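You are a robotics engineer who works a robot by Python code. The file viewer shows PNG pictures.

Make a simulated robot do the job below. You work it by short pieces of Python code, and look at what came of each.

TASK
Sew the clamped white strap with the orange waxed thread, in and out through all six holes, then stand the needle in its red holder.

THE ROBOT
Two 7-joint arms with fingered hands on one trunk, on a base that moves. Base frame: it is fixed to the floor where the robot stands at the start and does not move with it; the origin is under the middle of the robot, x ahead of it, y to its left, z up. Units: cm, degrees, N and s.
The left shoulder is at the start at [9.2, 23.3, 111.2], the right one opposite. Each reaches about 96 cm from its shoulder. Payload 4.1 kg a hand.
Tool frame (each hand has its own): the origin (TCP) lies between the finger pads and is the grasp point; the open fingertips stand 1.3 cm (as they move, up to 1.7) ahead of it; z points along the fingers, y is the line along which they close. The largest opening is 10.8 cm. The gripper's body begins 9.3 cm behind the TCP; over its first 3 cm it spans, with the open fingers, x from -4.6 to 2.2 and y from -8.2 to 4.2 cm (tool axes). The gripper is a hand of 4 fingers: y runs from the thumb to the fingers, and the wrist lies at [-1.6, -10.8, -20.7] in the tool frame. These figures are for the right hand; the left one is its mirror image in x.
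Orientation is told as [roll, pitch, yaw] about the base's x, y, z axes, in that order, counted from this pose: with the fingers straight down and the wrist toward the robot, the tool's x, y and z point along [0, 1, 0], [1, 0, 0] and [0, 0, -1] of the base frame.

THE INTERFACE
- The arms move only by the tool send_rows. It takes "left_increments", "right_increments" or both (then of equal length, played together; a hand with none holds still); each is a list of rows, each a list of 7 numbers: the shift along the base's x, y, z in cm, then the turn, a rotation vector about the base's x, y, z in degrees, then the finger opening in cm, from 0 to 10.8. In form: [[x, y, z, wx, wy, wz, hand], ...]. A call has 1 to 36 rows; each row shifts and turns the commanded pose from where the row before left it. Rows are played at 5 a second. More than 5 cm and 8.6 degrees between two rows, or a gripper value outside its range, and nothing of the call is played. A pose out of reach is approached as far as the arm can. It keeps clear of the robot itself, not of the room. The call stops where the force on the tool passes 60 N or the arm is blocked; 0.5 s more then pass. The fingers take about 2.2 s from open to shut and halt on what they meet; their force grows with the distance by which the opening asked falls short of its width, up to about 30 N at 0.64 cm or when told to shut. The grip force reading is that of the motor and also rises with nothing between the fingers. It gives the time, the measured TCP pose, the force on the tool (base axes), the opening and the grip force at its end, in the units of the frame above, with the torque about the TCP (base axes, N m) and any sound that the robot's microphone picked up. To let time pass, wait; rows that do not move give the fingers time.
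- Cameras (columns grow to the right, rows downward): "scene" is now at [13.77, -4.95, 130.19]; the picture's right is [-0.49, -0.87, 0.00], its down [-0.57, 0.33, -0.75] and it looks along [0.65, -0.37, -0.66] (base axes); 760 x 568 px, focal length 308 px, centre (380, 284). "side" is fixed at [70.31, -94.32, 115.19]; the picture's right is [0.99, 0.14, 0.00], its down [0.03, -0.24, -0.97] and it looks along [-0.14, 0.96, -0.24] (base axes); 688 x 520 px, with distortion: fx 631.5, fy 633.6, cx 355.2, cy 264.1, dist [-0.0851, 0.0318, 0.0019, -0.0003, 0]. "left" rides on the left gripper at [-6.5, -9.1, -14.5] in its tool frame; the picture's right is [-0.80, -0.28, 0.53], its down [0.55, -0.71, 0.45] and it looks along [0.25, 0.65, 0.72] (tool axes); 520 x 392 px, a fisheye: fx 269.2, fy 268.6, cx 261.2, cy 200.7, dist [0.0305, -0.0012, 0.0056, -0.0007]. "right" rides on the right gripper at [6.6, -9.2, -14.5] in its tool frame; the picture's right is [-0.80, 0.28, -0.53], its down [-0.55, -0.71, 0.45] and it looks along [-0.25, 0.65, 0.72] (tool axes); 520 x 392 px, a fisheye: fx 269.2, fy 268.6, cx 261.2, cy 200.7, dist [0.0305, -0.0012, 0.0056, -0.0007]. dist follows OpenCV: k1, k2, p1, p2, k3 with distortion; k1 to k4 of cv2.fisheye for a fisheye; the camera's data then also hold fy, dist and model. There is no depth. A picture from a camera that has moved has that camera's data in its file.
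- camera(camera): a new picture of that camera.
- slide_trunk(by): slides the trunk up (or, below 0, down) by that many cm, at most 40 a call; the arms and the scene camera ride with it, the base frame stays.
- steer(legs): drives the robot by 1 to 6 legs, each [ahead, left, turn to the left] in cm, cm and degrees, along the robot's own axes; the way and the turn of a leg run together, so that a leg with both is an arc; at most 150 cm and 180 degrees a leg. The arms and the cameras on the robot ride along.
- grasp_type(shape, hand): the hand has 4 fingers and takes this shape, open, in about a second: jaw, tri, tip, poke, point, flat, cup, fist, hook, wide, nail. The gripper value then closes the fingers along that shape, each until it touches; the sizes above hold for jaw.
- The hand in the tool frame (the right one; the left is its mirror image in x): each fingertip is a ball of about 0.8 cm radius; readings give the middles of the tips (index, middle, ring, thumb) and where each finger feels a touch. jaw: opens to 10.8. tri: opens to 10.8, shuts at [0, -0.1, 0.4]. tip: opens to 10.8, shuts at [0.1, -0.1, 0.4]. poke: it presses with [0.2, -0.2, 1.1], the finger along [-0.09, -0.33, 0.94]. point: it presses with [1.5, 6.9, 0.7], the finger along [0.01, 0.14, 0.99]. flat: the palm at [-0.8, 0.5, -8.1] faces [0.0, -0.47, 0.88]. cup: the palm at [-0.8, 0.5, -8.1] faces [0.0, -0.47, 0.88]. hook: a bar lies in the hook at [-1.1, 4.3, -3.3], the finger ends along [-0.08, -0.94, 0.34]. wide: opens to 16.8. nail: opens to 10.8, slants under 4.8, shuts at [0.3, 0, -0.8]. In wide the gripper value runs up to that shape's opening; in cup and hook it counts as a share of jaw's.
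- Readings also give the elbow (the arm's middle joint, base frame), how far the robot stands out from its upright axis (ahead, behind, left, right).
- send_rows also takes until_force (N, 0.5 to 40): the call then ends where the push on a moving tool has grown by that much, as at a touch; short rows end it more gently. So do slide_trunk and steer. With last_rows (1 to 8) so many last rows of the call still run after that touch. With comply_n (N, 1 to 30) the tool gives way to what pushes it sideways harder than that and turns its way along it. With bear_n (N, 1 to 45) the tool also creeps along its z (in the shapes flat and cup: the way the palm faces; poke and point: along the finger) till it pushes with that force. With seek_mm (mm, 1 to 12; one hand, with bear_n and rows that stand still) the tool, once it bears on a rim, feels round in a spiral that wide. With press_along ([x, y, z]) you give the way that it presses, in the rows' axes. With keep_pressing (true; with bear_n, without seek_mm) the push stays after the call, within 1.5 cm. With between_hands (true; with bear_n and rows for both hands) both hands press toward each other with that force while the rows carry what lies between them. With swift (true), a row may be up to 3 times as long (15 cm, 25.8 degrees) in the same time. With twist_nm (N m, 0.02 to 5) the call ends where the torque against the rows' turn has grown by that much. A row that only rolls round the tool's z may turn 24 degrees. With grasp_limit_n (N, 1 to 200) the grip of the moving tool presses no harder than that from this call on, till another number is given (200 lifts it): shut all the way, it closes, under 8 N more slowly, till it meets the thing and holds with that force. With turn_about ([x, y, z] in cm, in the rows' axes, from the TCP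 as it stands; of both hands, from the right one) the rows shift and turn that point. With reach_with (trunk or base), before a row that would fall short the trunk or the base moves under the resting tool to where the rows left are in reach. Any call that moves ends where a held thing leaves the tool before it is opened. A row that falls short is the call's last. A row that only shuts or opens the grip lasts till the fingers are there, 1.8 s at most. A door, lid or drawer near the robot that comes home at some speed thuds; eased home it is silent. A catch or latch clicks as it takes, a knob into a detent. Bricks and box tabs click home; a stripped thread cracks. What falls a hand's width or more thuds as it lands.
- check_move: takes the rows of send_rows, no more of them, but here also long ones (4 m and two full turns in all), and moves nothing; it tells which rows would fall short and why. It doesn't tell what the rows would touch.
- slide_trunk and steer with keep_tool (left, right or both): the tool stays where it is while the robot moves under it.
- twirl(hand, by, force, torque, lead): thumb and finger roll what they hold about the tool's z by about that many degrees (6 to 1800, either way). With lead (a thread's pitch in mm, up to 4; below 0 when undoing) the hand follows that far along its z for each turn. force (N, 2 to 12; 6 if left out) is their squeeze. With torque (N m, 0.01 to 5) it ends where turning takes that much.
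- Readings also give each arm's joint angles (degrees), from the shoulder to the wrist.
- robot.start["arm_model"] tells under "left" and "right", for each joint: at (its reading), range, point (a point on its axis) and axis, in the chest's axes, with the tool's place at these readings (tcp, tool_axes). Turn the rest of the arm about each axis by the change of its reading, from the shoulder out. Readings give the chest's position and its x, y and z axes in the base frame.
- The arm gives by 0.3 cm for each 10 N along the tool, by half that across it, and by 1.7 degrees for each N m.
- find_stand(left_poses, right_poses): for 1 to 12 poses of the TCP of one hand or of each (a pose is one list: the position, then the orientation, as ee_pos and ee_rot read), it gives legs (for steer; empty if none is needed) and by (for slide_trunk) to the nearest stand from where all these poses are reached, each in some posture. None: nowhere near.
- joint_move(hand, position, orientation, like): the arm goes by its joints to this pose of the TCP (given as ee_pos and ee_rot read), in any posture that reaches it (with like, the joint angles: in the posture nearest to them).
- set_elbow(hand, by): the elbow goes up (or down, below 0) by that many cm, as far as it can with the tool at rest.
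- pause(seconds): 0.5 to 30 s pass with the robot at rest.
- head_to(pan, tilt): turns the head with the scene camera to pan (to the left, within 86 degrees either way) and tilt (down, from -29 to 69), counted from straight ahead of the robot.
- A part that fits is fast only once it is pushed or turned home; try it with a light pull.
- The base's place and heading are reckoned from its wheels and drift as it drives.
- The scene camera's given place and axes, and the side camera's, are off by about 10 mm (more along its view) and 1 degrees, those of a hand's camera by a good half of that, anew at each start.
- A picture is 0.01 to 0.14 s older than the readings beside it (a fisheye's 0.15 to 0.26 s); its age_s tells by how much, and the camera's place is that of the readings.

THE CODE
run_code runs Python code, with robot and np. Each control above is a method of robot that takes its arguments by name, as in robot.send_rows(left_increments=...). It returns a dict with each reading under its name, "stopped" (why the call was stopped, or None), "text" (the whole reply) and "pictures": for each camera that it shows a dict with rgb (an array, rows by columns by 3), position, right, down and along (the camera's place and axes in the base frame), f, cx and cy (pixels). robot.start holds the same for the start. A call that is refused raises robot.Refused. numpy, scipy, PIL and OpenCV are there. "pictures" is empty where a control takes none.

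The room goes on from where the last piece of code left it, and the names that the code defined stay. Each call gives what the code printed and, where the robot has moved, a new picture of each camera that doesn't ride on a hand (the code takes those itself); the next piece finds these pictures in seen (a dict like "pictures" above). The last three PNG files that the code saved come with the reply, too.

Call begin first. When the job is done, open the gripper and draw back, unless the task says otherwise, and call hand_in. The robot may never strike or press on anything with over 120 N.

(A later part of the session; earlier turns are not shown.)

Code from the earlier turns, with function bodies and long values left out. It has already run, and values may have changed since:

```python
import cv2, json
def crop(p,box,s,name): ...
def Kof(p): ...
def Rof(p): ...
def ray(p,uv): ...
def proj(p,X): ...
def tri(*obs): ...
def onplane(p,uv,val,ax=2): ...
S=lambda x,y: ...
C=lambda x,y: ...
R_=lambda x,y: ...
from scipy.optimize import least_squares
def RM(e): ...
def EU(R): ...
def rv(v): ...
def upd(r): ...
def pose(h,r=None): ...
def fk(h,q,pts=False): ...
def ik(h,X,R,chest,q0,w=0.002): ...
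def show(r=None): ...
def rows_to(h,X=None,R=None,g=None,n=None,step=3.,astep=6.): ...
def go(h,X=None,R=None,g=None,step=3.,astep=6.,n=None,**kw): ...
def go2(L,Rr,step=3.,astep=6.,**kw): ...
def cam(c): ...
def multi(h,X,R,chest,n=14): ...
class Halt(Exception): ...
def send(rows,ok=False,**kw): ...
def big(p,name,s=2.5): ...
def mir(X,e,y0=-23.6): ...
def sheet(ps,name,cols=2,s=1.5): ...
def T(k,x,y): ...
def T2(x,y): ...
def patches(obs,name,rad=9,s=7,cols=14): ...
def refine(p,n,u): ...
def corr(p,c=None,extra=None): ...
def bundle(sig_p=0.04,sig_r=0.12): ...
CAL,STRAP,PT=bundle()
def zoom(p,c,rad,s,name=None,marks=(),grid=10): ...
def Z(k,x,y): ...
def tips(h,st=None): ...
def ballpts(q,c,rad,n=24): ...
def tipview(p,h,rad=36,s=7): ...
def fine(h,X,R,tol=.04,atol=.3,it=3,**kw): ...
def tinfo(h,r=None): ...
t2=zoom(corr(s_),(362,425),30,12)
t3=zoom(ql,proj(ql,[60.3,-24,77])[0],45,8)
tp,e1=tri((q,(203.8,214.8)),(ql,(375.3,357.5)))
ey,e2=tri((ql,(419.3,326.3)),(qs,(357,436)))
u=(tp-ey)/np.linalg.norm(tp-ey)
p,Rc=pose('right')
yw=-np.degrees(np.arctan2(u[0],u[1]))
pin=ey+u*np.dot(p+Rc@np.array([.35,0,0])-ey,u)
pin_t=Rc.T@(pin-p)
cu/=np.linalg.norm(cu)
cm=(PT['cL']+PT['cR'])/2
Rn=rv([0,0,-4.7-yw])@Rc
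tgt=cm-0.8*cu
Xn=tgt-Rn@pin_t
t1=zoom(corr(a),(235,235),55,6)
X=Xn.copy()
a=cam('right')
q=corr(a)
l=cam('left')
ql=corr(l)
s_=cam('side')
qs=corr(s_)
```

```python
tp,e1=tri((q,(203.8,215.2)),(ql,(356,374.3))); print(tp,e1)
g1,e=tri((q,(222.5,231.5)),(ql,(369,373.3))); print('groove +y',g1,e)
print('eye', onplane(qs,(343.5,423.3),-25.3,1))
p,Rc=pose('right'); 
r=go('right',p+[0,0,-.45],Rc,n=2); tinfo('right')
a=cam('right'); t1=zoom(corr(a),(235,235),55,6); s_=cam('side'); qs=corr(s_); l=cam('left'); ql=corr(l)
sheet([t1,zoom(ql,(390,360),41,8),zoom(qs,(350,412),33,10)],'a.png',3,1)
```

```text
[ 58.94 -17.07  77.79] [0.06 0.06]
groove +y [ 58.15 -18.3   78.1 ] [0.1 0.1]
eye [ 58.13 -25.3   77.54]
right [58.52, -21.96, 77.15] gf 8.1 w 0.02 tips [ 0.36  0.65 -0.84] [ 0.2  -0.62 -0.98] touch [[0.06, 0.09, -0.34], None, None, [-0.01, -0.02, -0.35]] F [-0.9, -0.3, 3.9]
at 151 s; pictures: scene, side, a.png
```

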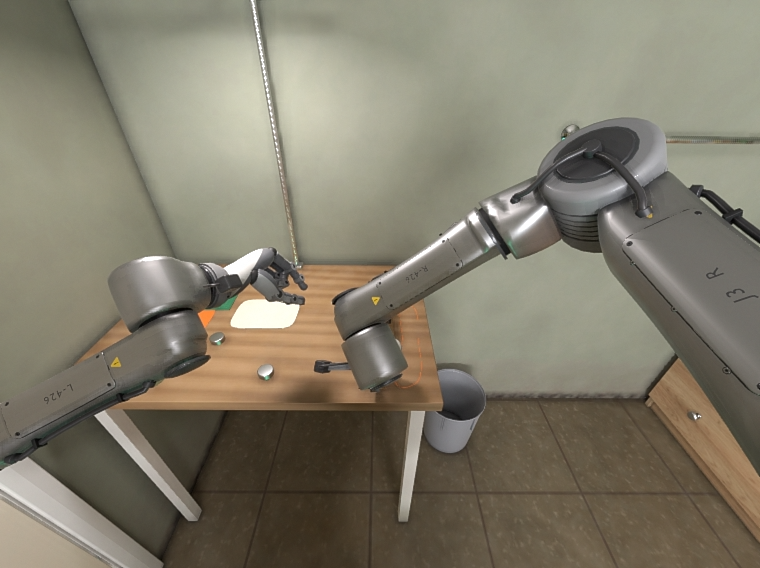

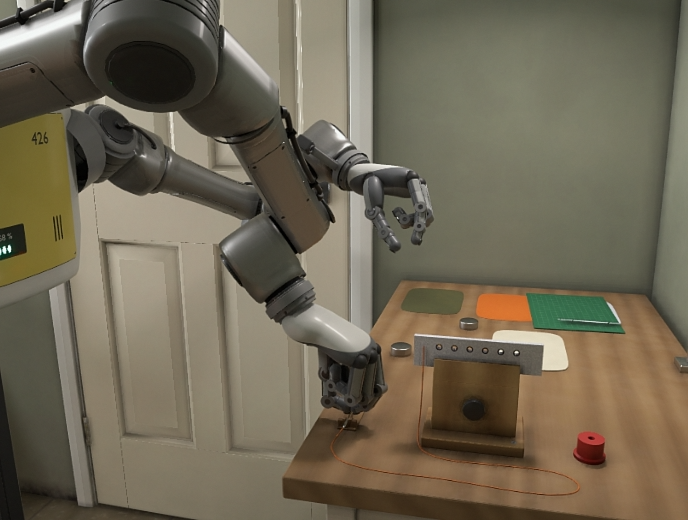

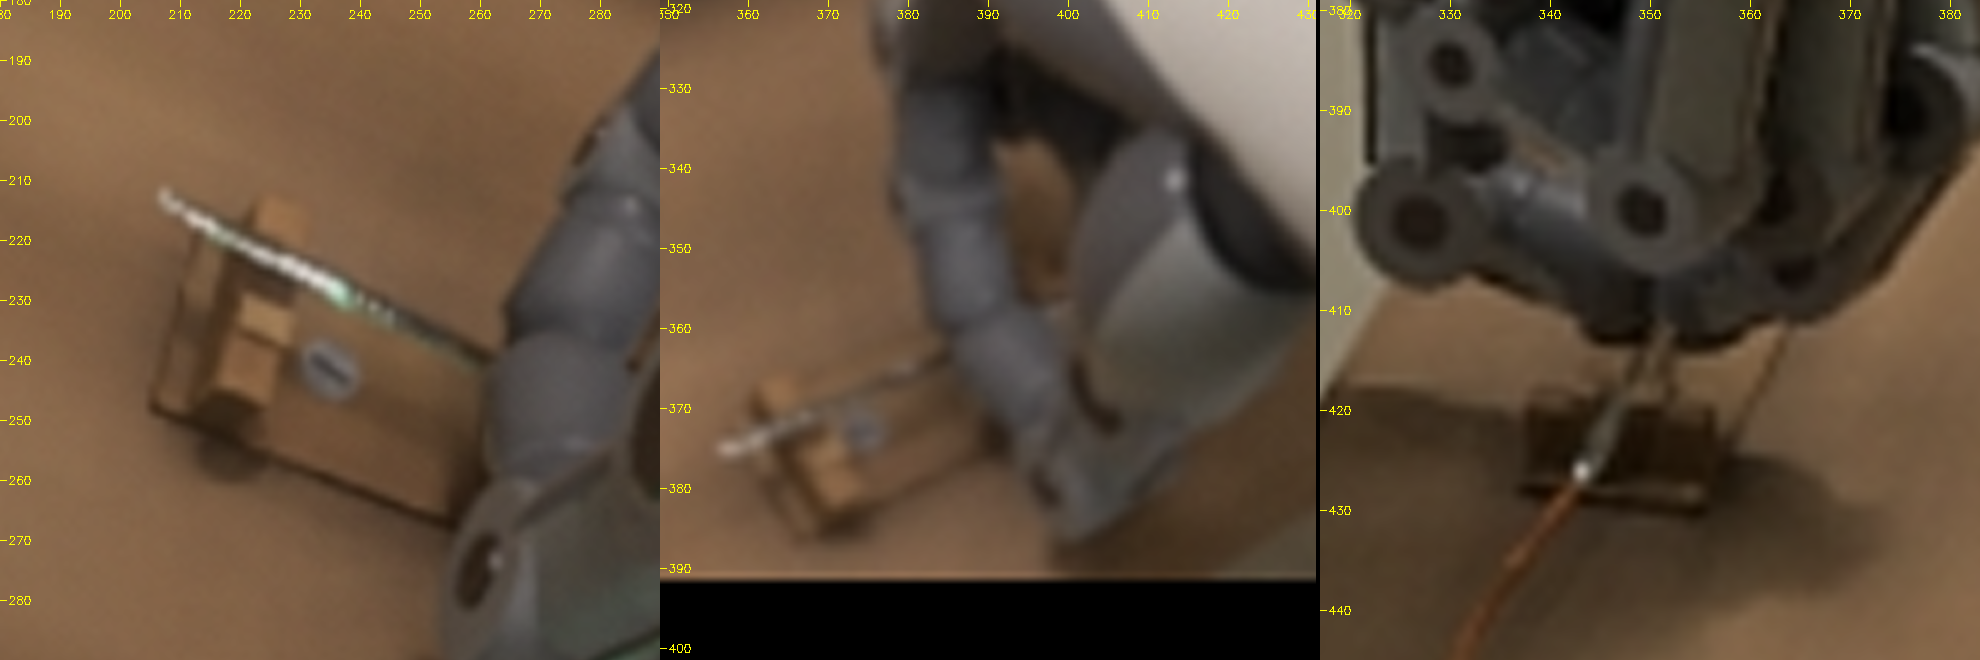

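```python
p,Rc=pose('right')
r=go('right',p+[-.1,0,0.05],Rc,n=2)
r=send({'right':[[0,0,0,0,0,0,.6]]*3+[[0,0,0,0,0,0,1.3]]*3})
r=send({'right':[[0,0,.8,0,0,0,1.3]]*4})
r=go('right',[58.5,-28.5,82],RM([15,0,-4.7]),step=1.5,astep=4)
r=upd(robot.grasp_type(shape='tip',hand='right')); r=send({'right':[[0,0,0,0,0,0,1.3]]*8}); tinfo('right')
a=cam('right'); q=corr(a); l=cam('left'); ql=corr(l); s_=cam('side'); qs=corr(s_)
c=[58.3,-21.5,77]
sheet([zoom(x,proj(x,c)[0],66,5) for x in (q,ql,qs)],'a.png',3,1); print([np.round(proj(x,c)[0]-66) for x in (q,ql,qs)])
```

```text
right [58.57, -28.69, 81.87] gf 0.2 w 1.32 tips [0.11 1.24 0.47] [ 0.01 -1.48  0.3 ] touch None F [-0.01, 0.09, 0.0]
[array([104., 180.]), array([320., 299.]), array([284., 347.])]
at 161 s; pictures: scene, side, a.png
```

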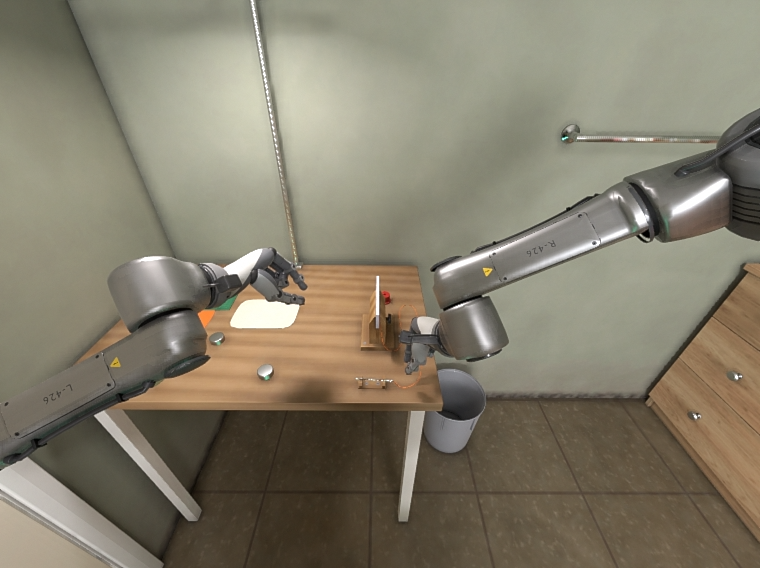

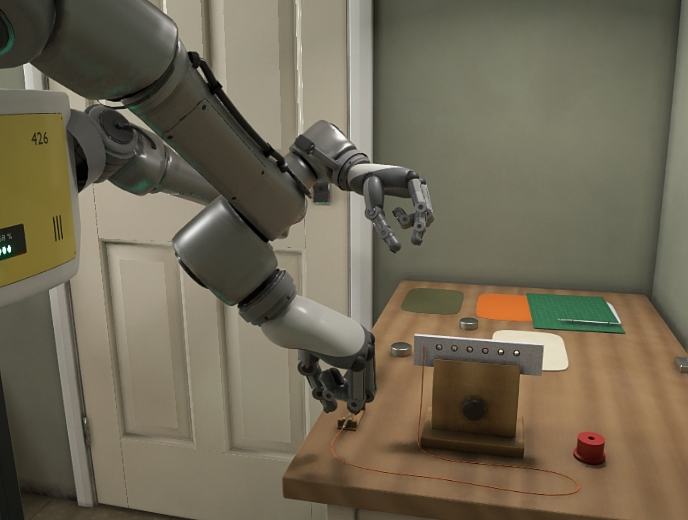

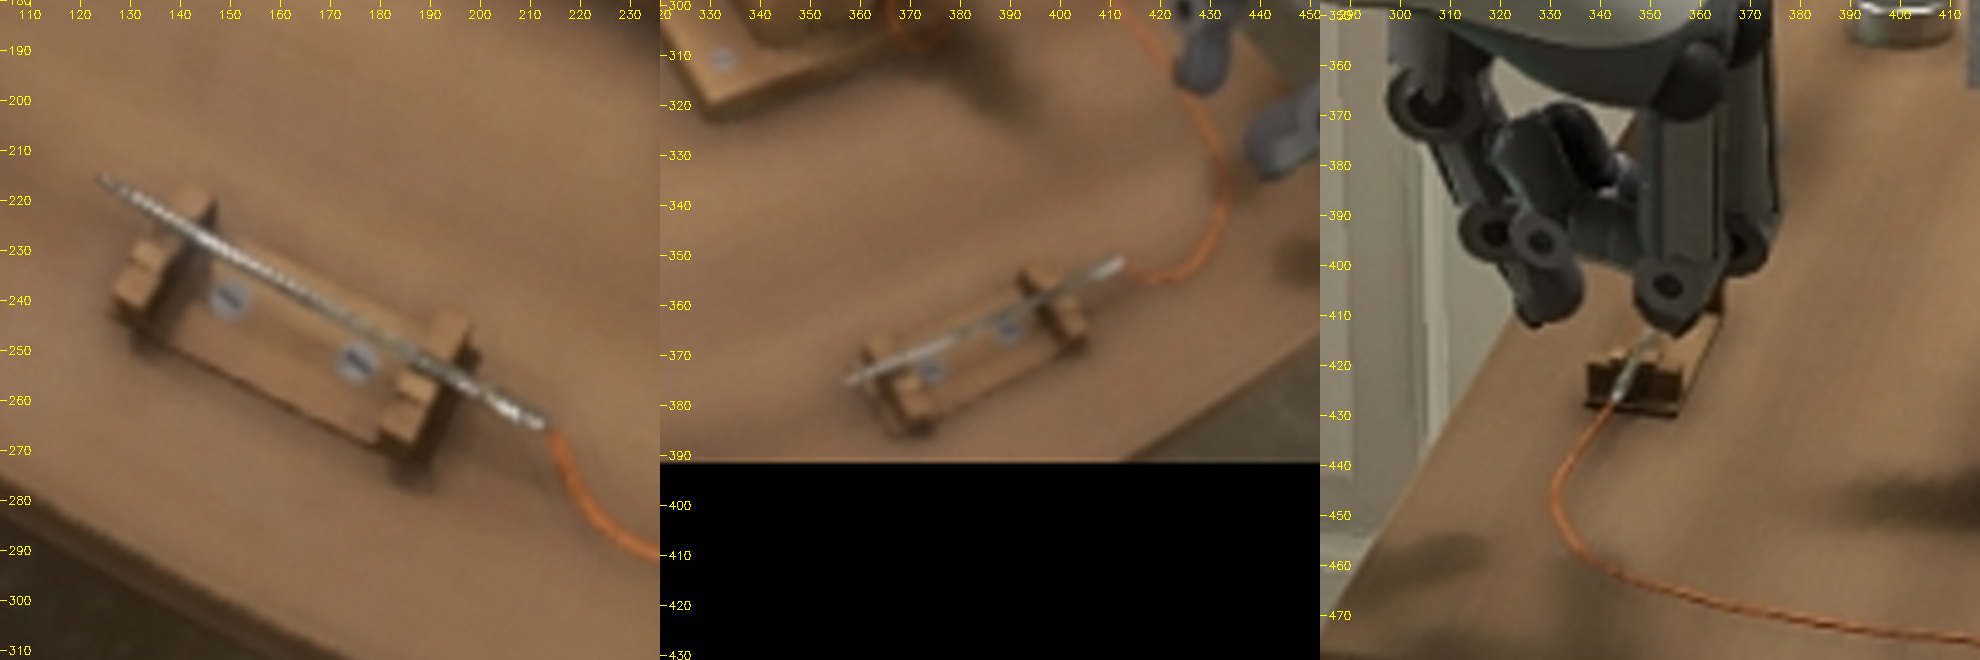

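```python
tipC,e=tri((q,(123.3,215.3)),(ql,(356.8,375.5))); print(tipC,e)
eyeC,e=tri((q,(214,265.3)),(ql,(412.6,351.4)),(qs,(343,427))); print(eyeC,e); NV=(a,l,s_)
def samp(im,pts): 
    pts=np.asarray(pts,np.float32); sh=pts.shape[:-1]
    return cv2.remap(im,pts[...,0].reshape(sh[0],-1),pts[...,1].reshape(sh[0],-1),cv2.INTER_CUBIC).reshape(*sh,-1)
def ballfit(p,c0,a0,span=85,r0=11):
    im=p['rgb'].astype(np.float32); c=np.array(c0,float)
    for it in range(3):
        A=np.radians(a0+np.linspace(-span,span,25)); rr=np.arange(r0-5,r0+5,.2); D=np.c_[np.cos(A),np.sin(A)]
        S_=samp(im,c+D[:,None,:]*rr[None,:,None]); g=np.linalg.norm(S_[:,6:]-S_[:,:-6],axis=2); e=rr[3:-3][g.argmax(1)]
        E=c+D*e[:,None]; s=least_squares(lambda x:np.r_[np.linalg.norm(E-x[:2],axis=1)-x[2],(x[2]-r0)*2],np.r_[c,r0],loss='soft_l1',f_scale=.3); c=s.x[:2]
    return c,s.x[2],E
FB=[]; tl=[]
r=go('right',[58.5,-27,84],RM([15,0,-4.7]),step=1.5)
for g in (1.0,1.6,2.2,1.2,2.8,1.4):
    r=send({h:[[0,0,0,0,0,0,g]]*5 for h in('left','right')})
    for h in('left','right'):
        a=cam(h); qq=corr(a); t=tips(h); c0=proj(qq,t[0])[0]
        c,rad,E=ballfit(a,c0+([-2,-1] if h=='right' else [0,2]),128 if h=='right' else 55,r0=10.3)
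        FB.append((a,t[0],c)); print(h,g,r[h+'_fingertips'][0],r[h+'_fingertips'][3],c-c0,round(rad,1))
        if g in(1.0,2.2,1.4): tl.append(zoom(a,c,25,8,marks=list(E)+[c]))
sheet(tl,'a.png',3,1)
```

```text
[ 58.82 -17.15  77.83] [0.05 0.05]
[ 57.94 -25.46  77.2 ] [0.17 0.25 0.17]
left 1.0 [-0.14, 1.28, 0.48] [-0.01, -1.45, 0.22] [1.32 3.12] 9.7
right 1.0 [0.1, 1.23, 0.42] [-0.02, -1.38, 0.33] [-2.64  1.18] 10.2
left 1.6 [-0.05, 1.55, 0.52] [-0.01, -1.71, 0.33] [1.62 2.6 ] 9.6
right 1.6 [0.05, 1.48, 0.3] [0.07, -1.59, 0.23] [-3.45  1.78] 10.3
left 2.2 [-0.05, 1.8, 0.41] [0.06, -1.91, 0.31] [1.85 2.67] 9.5
right 2.2 [0.02, 1.87, 0.39] [-0.19, -1.9, 0.33] [-2.64  1.85] 10.3
left 1.2 [-0.08, 1.42, 0.56] [0.05, -1.47, 0.29] [1.36 3.16] 9.4
right 1.2 [0.11, 1.38, 0.52] [0.0, -1.31, 0.24] [-1.94  1.21] 10.3
left 2.8 [0.03, 2.04, 0.59] [0.02, -2.17, 0.28] [1.5  1.27] 9.2
right 2.8 [0.04, 2.23, 0.52] [-0.15, -2.29, 0.3] [-1.85  1.62] 10.4
left 1.4 [-0.14, 1.47, 0.41] [-0.01, -1.62, 0.37] [1.28 3.37] 9.6
right 1.4 [-0.05, 1.44, 0.47] [0.01, -1.48, 0.31] [-3.91  0.65] 10.2
at 171 s; pictures: scene, side, a.png
```

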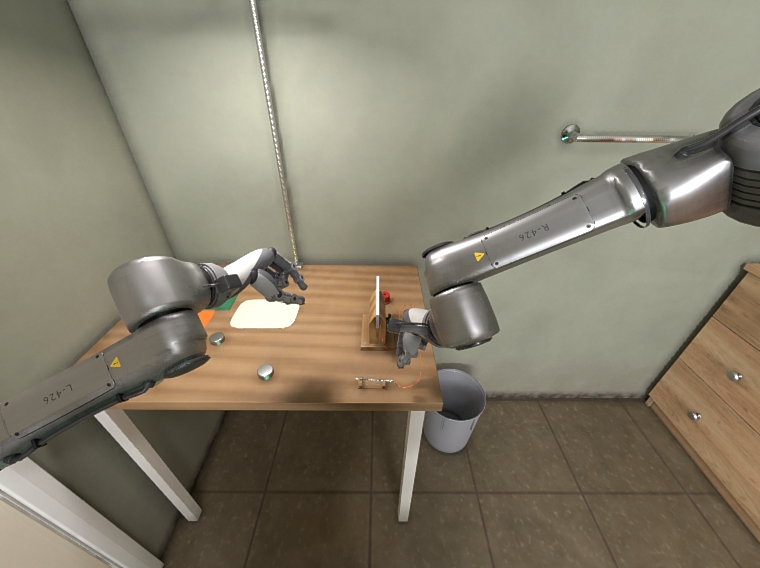

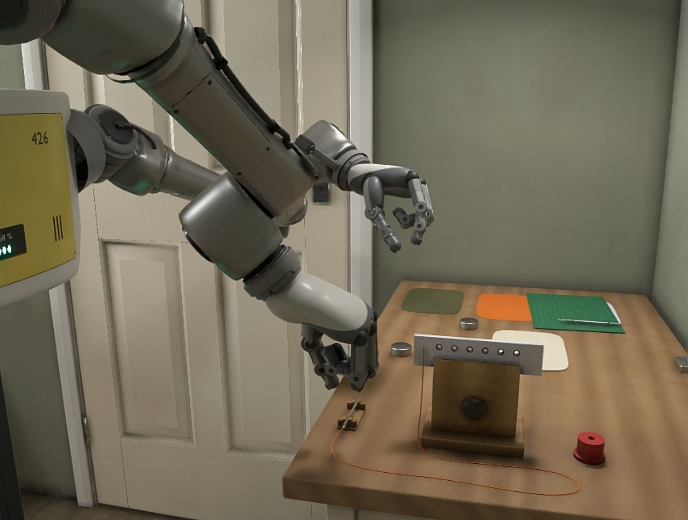

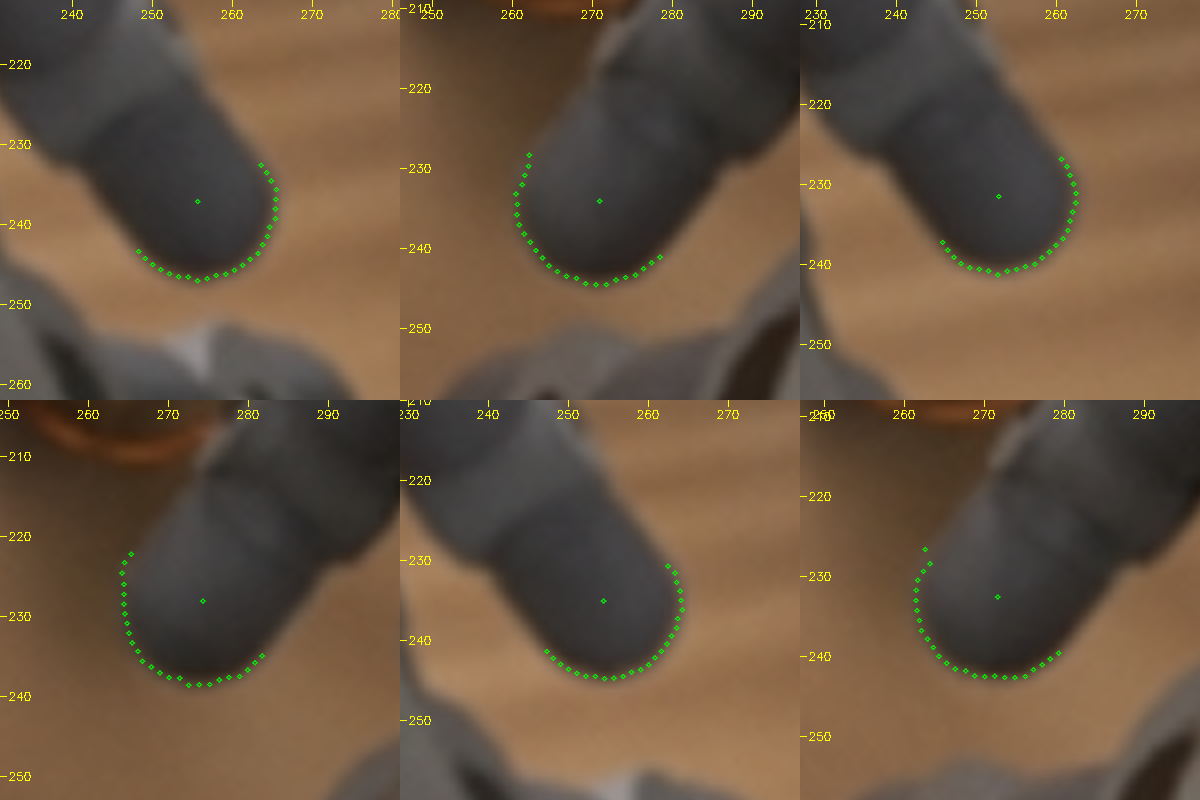

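```python
q,ql,qs=[corr(x) for x in NV]
print(onplane(q,(123.3,215.3),77.22),onplane(ql,(356.8,375.5),77.22),onplane(q,(214,265.3),77.22),onplane(ql,(412.6,351.4),77.22))
PIN={'right':np.array([.17,-.12,.45]),'left':np.array([-.17,-.12,.45])}
Rp=RM([0,0,-5.5]); N=np.array([58.42,-20.8,77.22])
X=N-Rp@PIN['right']
r=go('right',X+[0,0,3],Rp,g=1.2,step=1.5,astep=4); r=go('right',X+[0,0,1],Rp,step=1); fine('right',X+[0,0,1],Rp,tol=.08,it=2)
r=go('right',X,Rp,step=.35,until_force=2.5,ok=True); fine('right',X,Rp,tol=.08,it=2); r=send({'right':[[0,0,0,0,0,0,1.2]]*3}); tinfo('right'); print(X)
a=cam('right'); q=corr(a); l=cam('left'); ql=corr(l); s_=cam('side'); qs=corr(s_)
sheet([zoom(q,(255,240),55,6),zoom(ql,(385,355),41,8),zoom(qs,(350,412),33,10)],'a.png',3,1)
```

```text
[ 59.18 -16.91  77.22] [ 58.94 -17.39  77.22] [ 57.98 -25.3   77.22] [ 57.76 -25.64  77.22]
right [58.71, -20.83, 77.6] gf 0.2 w 1.16 tips [0.11 1.34 0.56] [-0.03 -1.46  0.28] touch None F [0.21, -0.11, 0.09]
[ 58.52 -20.98  77.67]
at 178 s; pictures: scene, side, a.png
```

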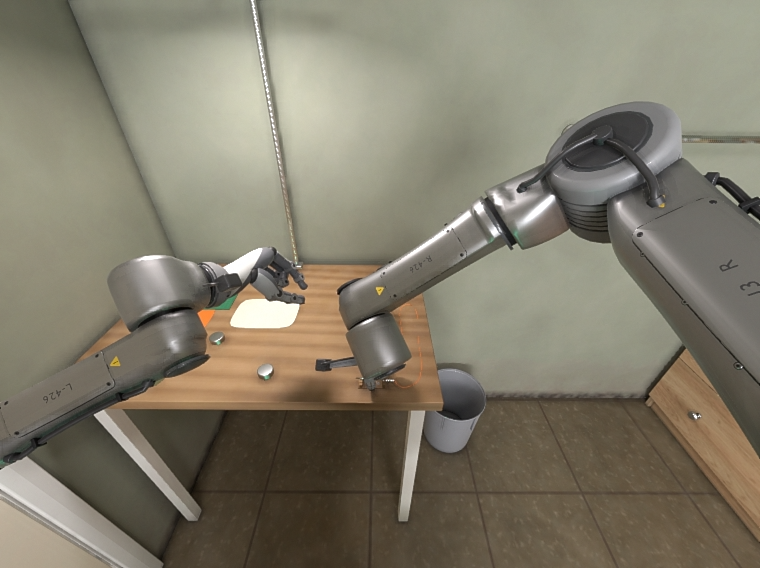

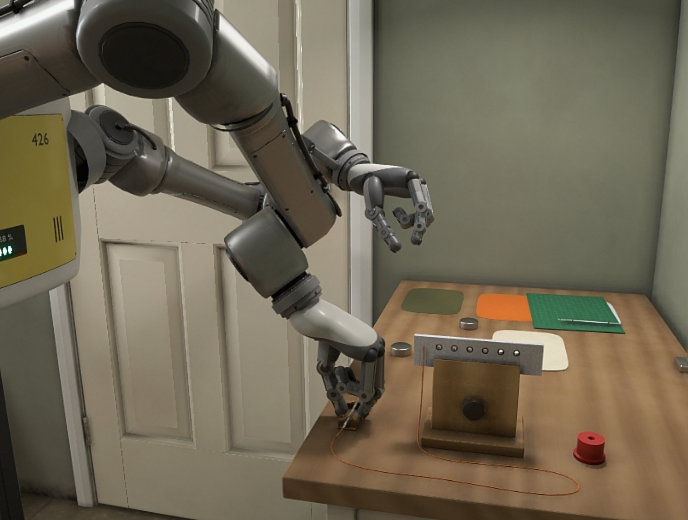

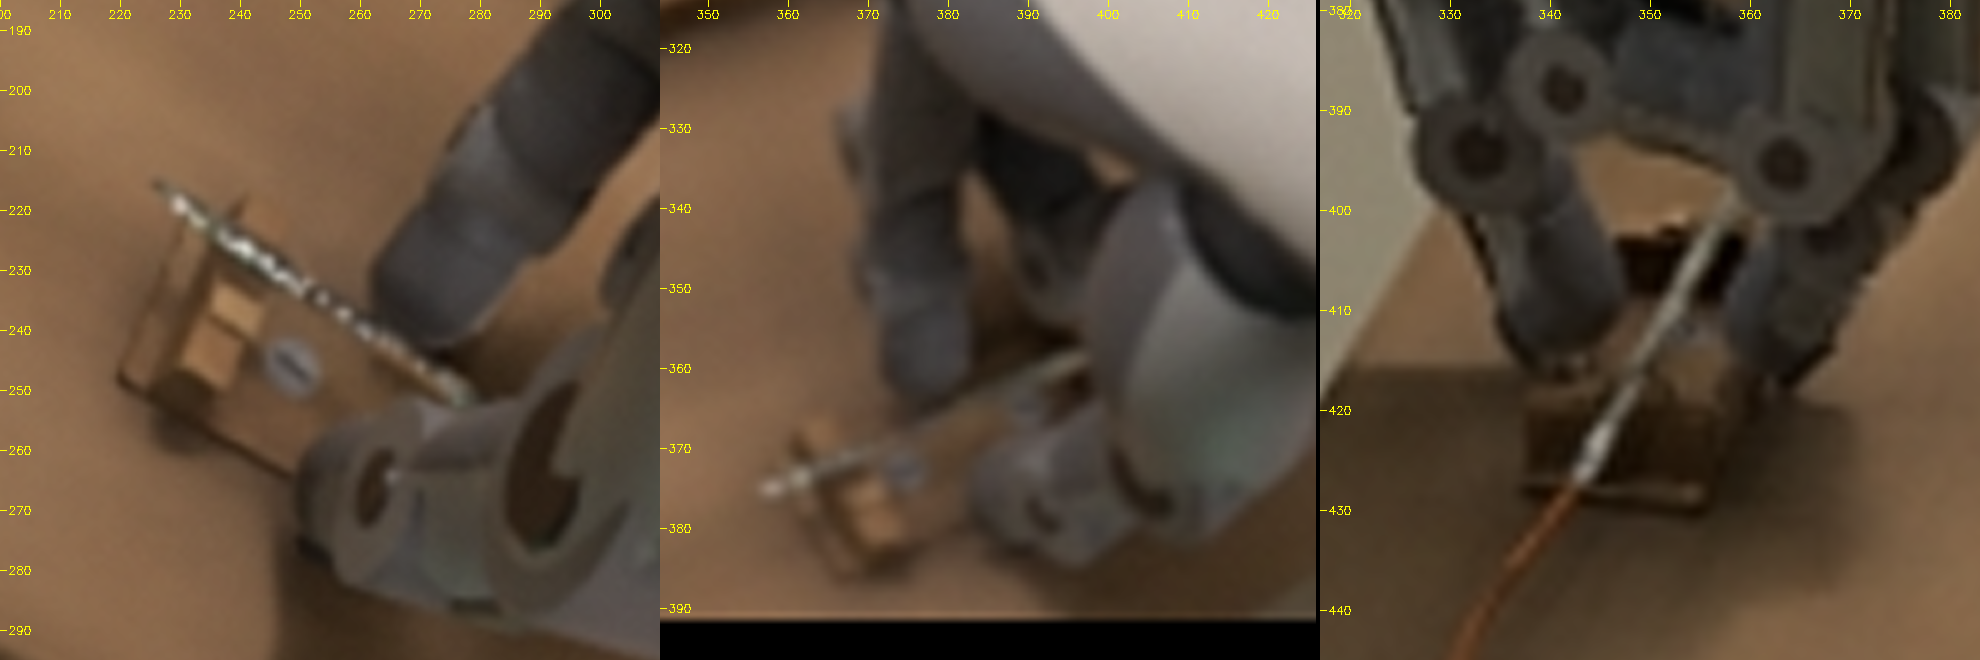

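```python
r=send({'right':[[0,0,0,0,0,0,0]]*6},grasp_limit_n=12); tinfo('right')
tl=[zoom(cam('right'),(245,235),33,10)]
r=send({'right':[[0,0,.25,0,0,0,0]]*2}); tinfo('right'); tl.append(zoom(cam('right'),(245,235),33,10))
r=upd(robot.pause(seconds=8)); tinfo('right'); tl.append(zoom(cam('right'),(245,235),33,10))
sheet(tl,'a.png',3,1)
s_=cam('side'); zoom(s_,(350,412),33,14,'b.png');
```

```text
right [58.71, -20.83, 77.6] gf 6.4 w 0.0 tips [0.23 0.22 0.39] [ 0.2  -0.58  0.31] touch None F [0.09, -0.15, 0.27]
right [58.55, -21.03, 78.09] gf 8.1 w 0.0 tips [0.23 0.22 0.39] [ 0.19 -0.56  0.26] touch None F [0.4, -0.7, 0.0]
right [58.55, -21.03, 78.09] gf 9.4 w 0.0 tips [0.19 0.48 0.4 ] [ 0.23 -0.34  0.25] touch None F [-0.07, -0.01, 0.02]
at 189 s; pictures: scene, side, a.png, b.png
```

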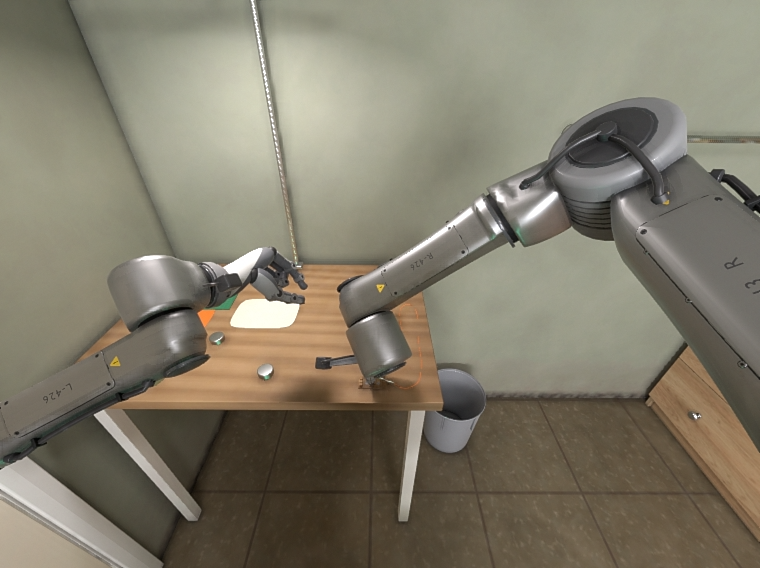

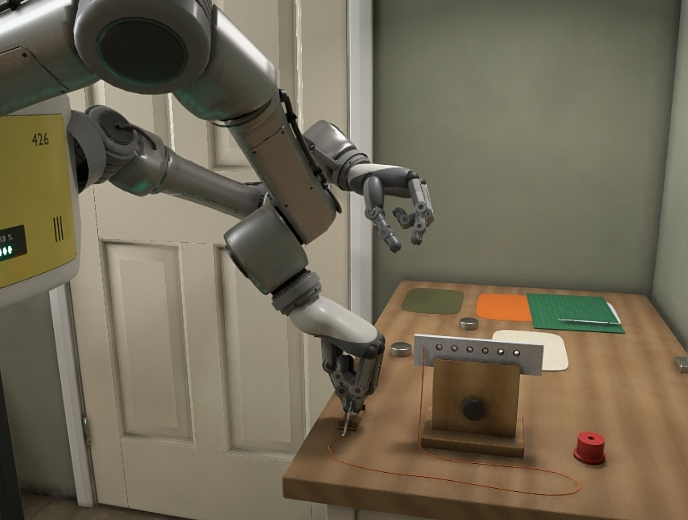

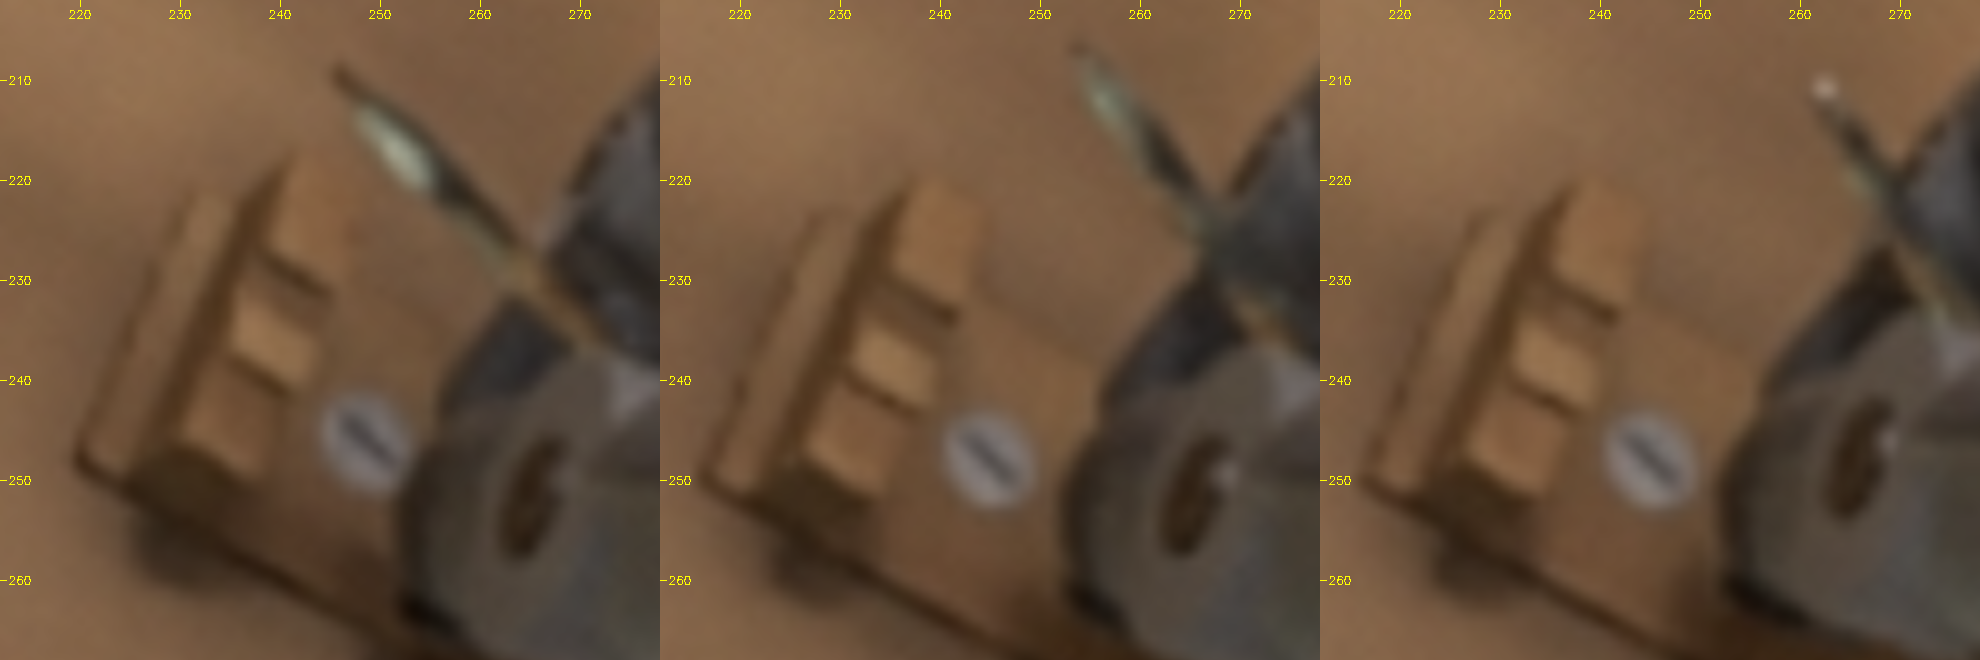

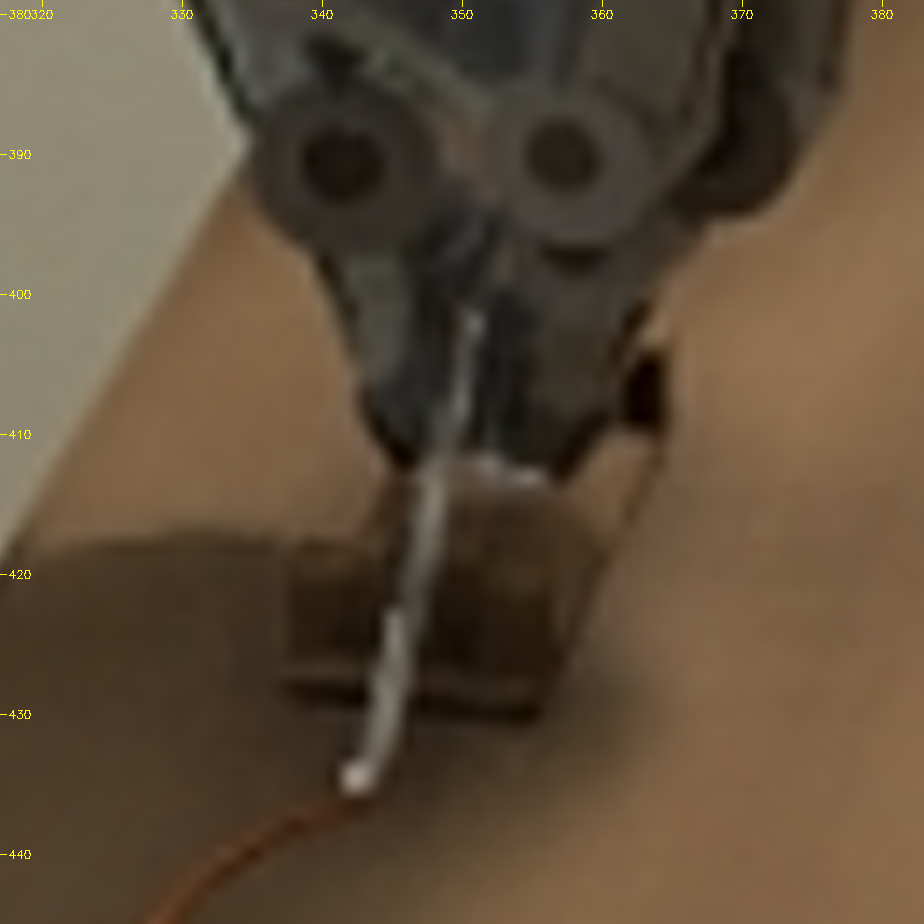

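```python
a=cam('right'); q=corr(a); l=cam('left'); ql=corr(l); qs=corr(s_)
t0=zoom(ql,(385,355),41,8)
p,Rc=pose('right')
r=go('right',p+[0,0.5,-.6],Rc,n=3); tinfo('right')
t1=zoom(cam('left'),(385,355),41,8)
for g in (.2,.5,.8,1.2): r=send({'right':[[0,0,0,0,0,0,g]]*2})
t2=zoom(cam('left'),(385,355),41,8)
sheet([t0,t1,t2,zoom(cam('right'),(255,240),55,6),zoom(cam('side'),(350,412),33,10)],'a.png',3,1)
```

```text
right [58.38, -20.48, 77.75] gf 10.1 w 0.0 tips [0.23 0.31 0.41] [ 0.22 -0.55  0.39] touch None F [-2.5, -0.4, 4.6]
at 199 s; pictures: scene, side, a.png
```

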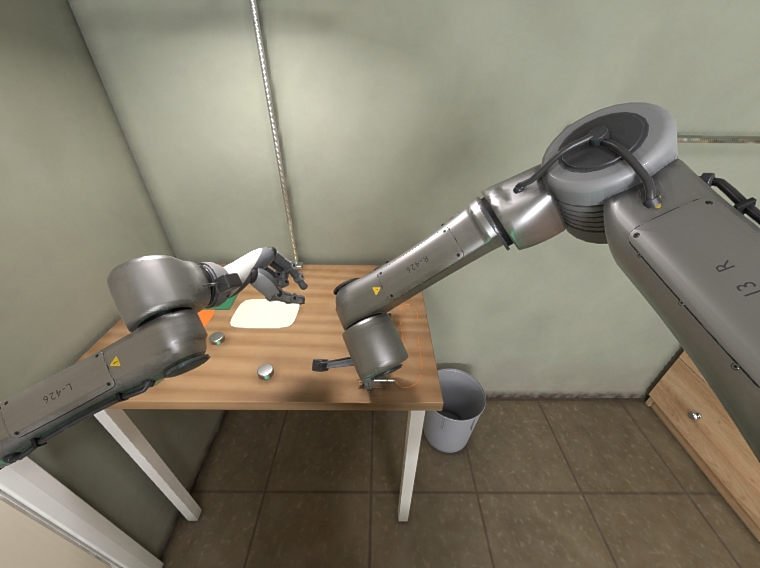

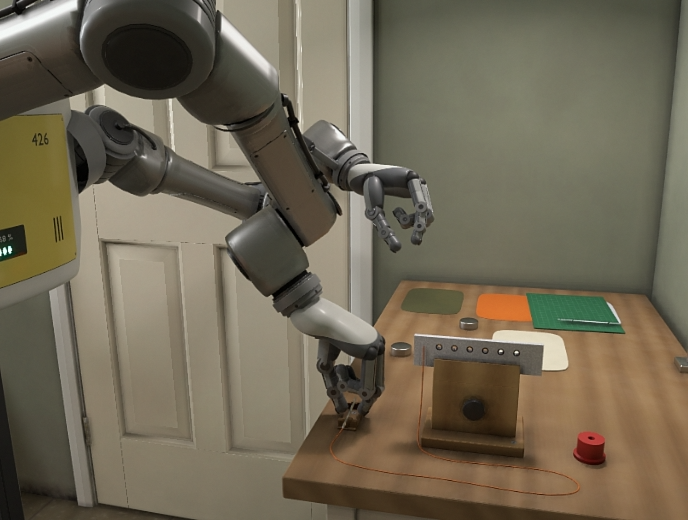

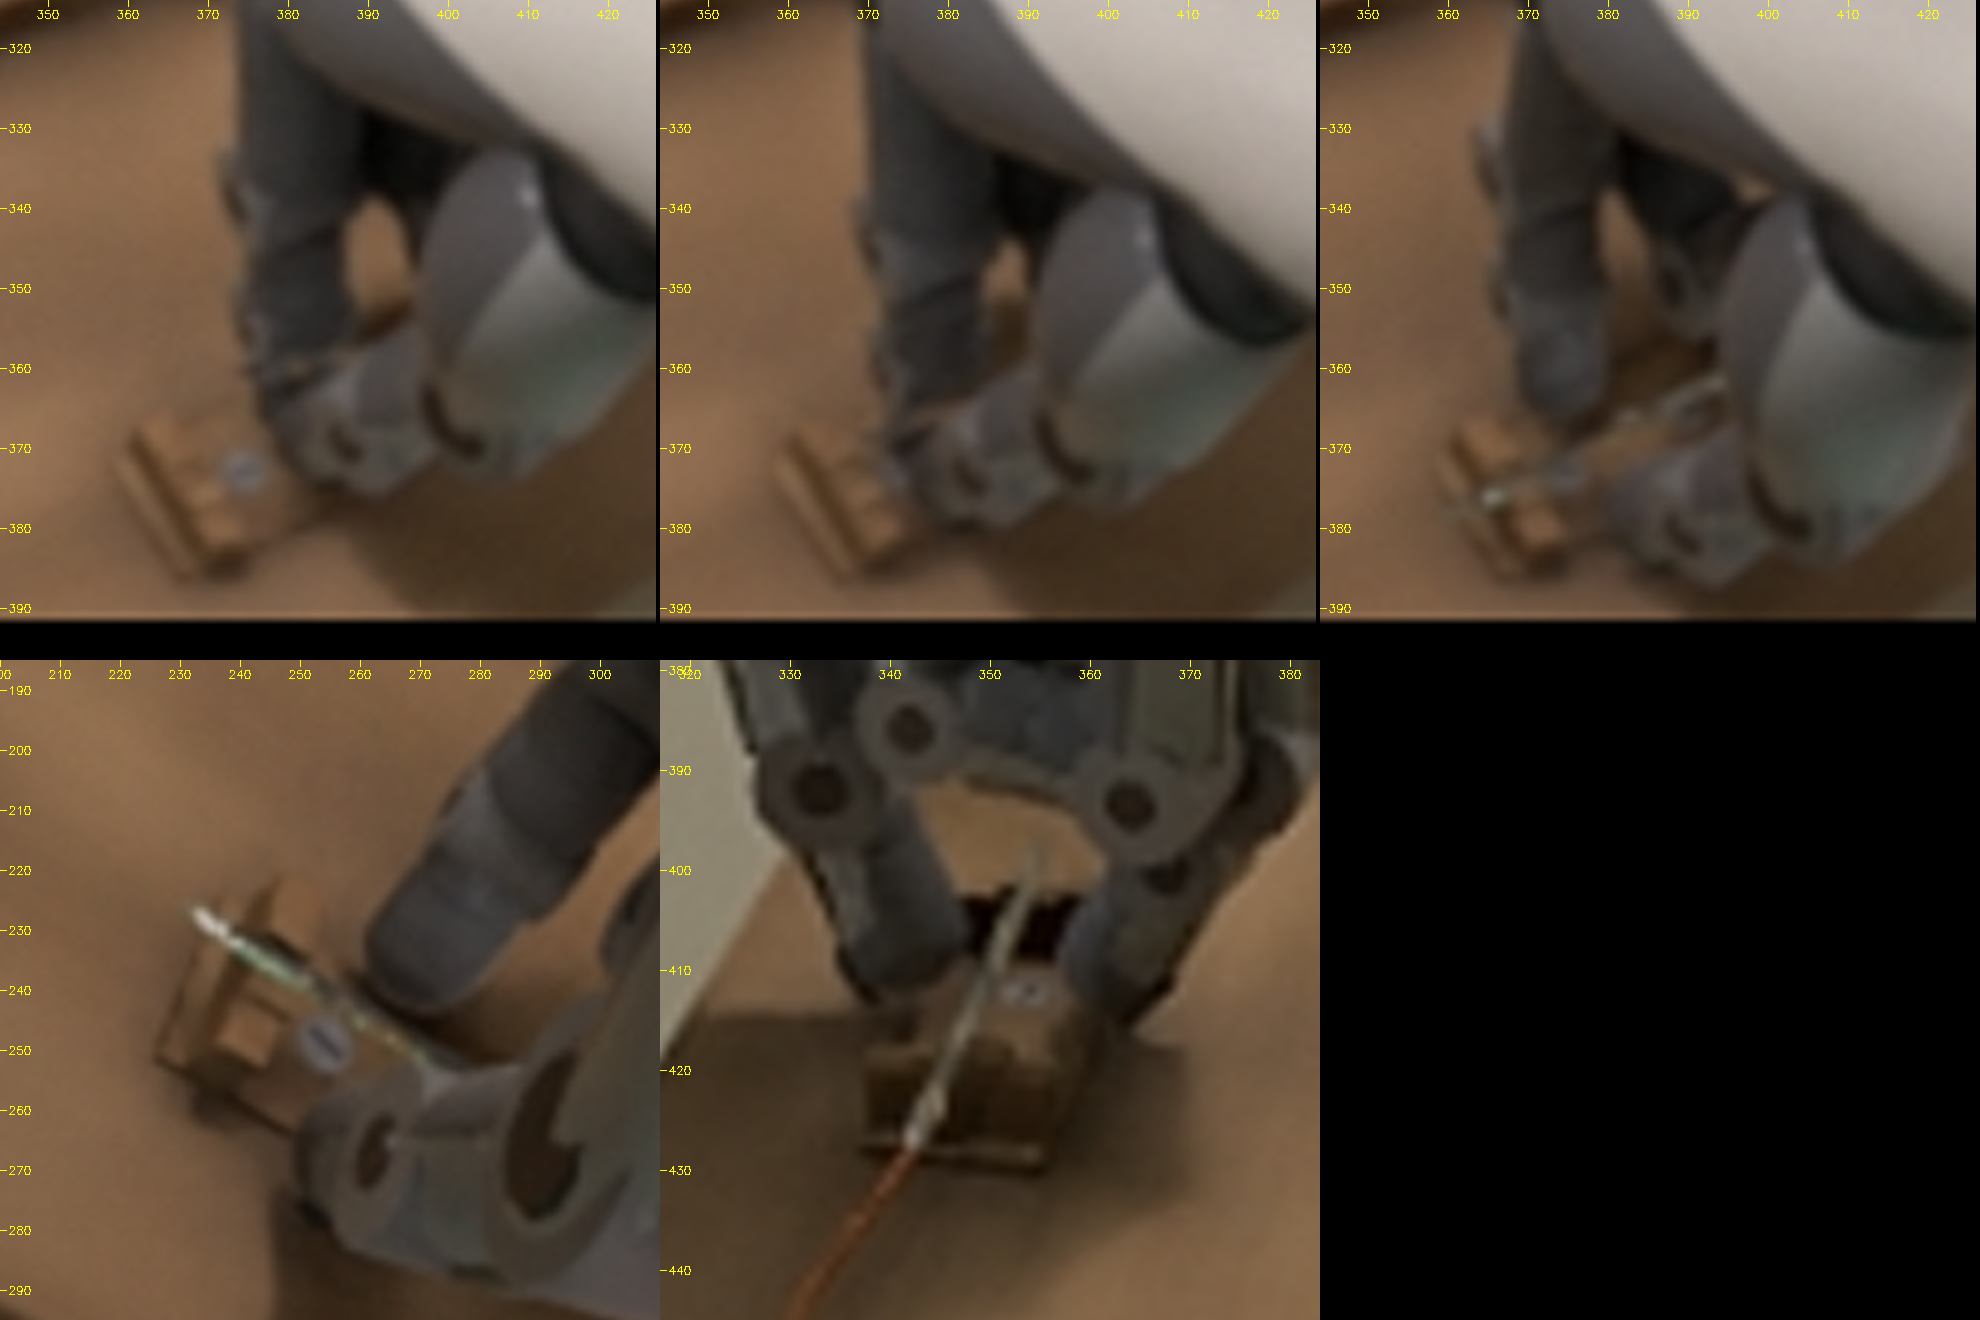

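```python
X=np.array([58.36,-20.9,77.85]); r=go('right',X,Rp,n=2); r=send({'right':[[0,0,0,0,0,0,1.2]]*2}); tinfo('right')
tl=[zoom(cam('right'),(250,235),33,10)]
for g in (.7,.35,.05):
    r=send({'right':[[0,0,0,0,0,0,g]]*5},grasp_limit_n=7); tinfo('right'); tl.append(zoom(cam('right'),(250,235),33,10))
r=send({'right':[[0,0,.2,0,0,0,.05]]*2}); tinfo('right'); tl.append(zoom(cam('right'),(250,235),33,10))
r=upd(robot.pause(seconds=6)); tinfo('right'); tl.append(zoom(cam('right'),(250,235),33,10))
sheet(tl,'a.png',3,1)
```

```text
right [58.34, -20.8, 77.5] gf 0.1 w 1.12 tips [0.09 1.41 0.52] [ 0.01 -1.54  0.34] touch None F [-0.13, 0.02, -0.26]
right [58.33, -20.79, 77.53] gf 0.1 w 0.55 tips [0.06 0.98 0.47] [ 0.04 -1.21  0.3 ] touch [[0.43, 1.29, 1.27], None, None, None] F [-0.28, -0.06, 0.06]
right [58.37, -20.81, 77.56] gf 0.0 w 0.12 tips [0.07 1.04 0.48] [ 0.07 -0.96  0.4 ] touch [[0.43, 1.22, 1.36], None, None, None] F [0.21, -0.02, 0.85]
right [58.44, -20.94, 77.51] gf 7.1 w 0.07 tips [0.35 0.46 0.33] [ 0.18 -0.45  0.19] touch None F [0.06, -0.15, 0.12]
right [58.47, -20.9, 78.23] gf 6.7 w 0.05 tips [0.35 0.46 0.33] [ 0.18 -0.45  0.19] touch None F [0.3, 0.6, 0.2]
right [58.46, -20.89, 78.22] gf 7.5 w 0.01 tips [0.22 0.4  0.3 ] [ 0.18 -0.43  0.24] touch None F [0.06, -0.11, -0.04]
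at 212 s; pictures: scene, side, a.png
```

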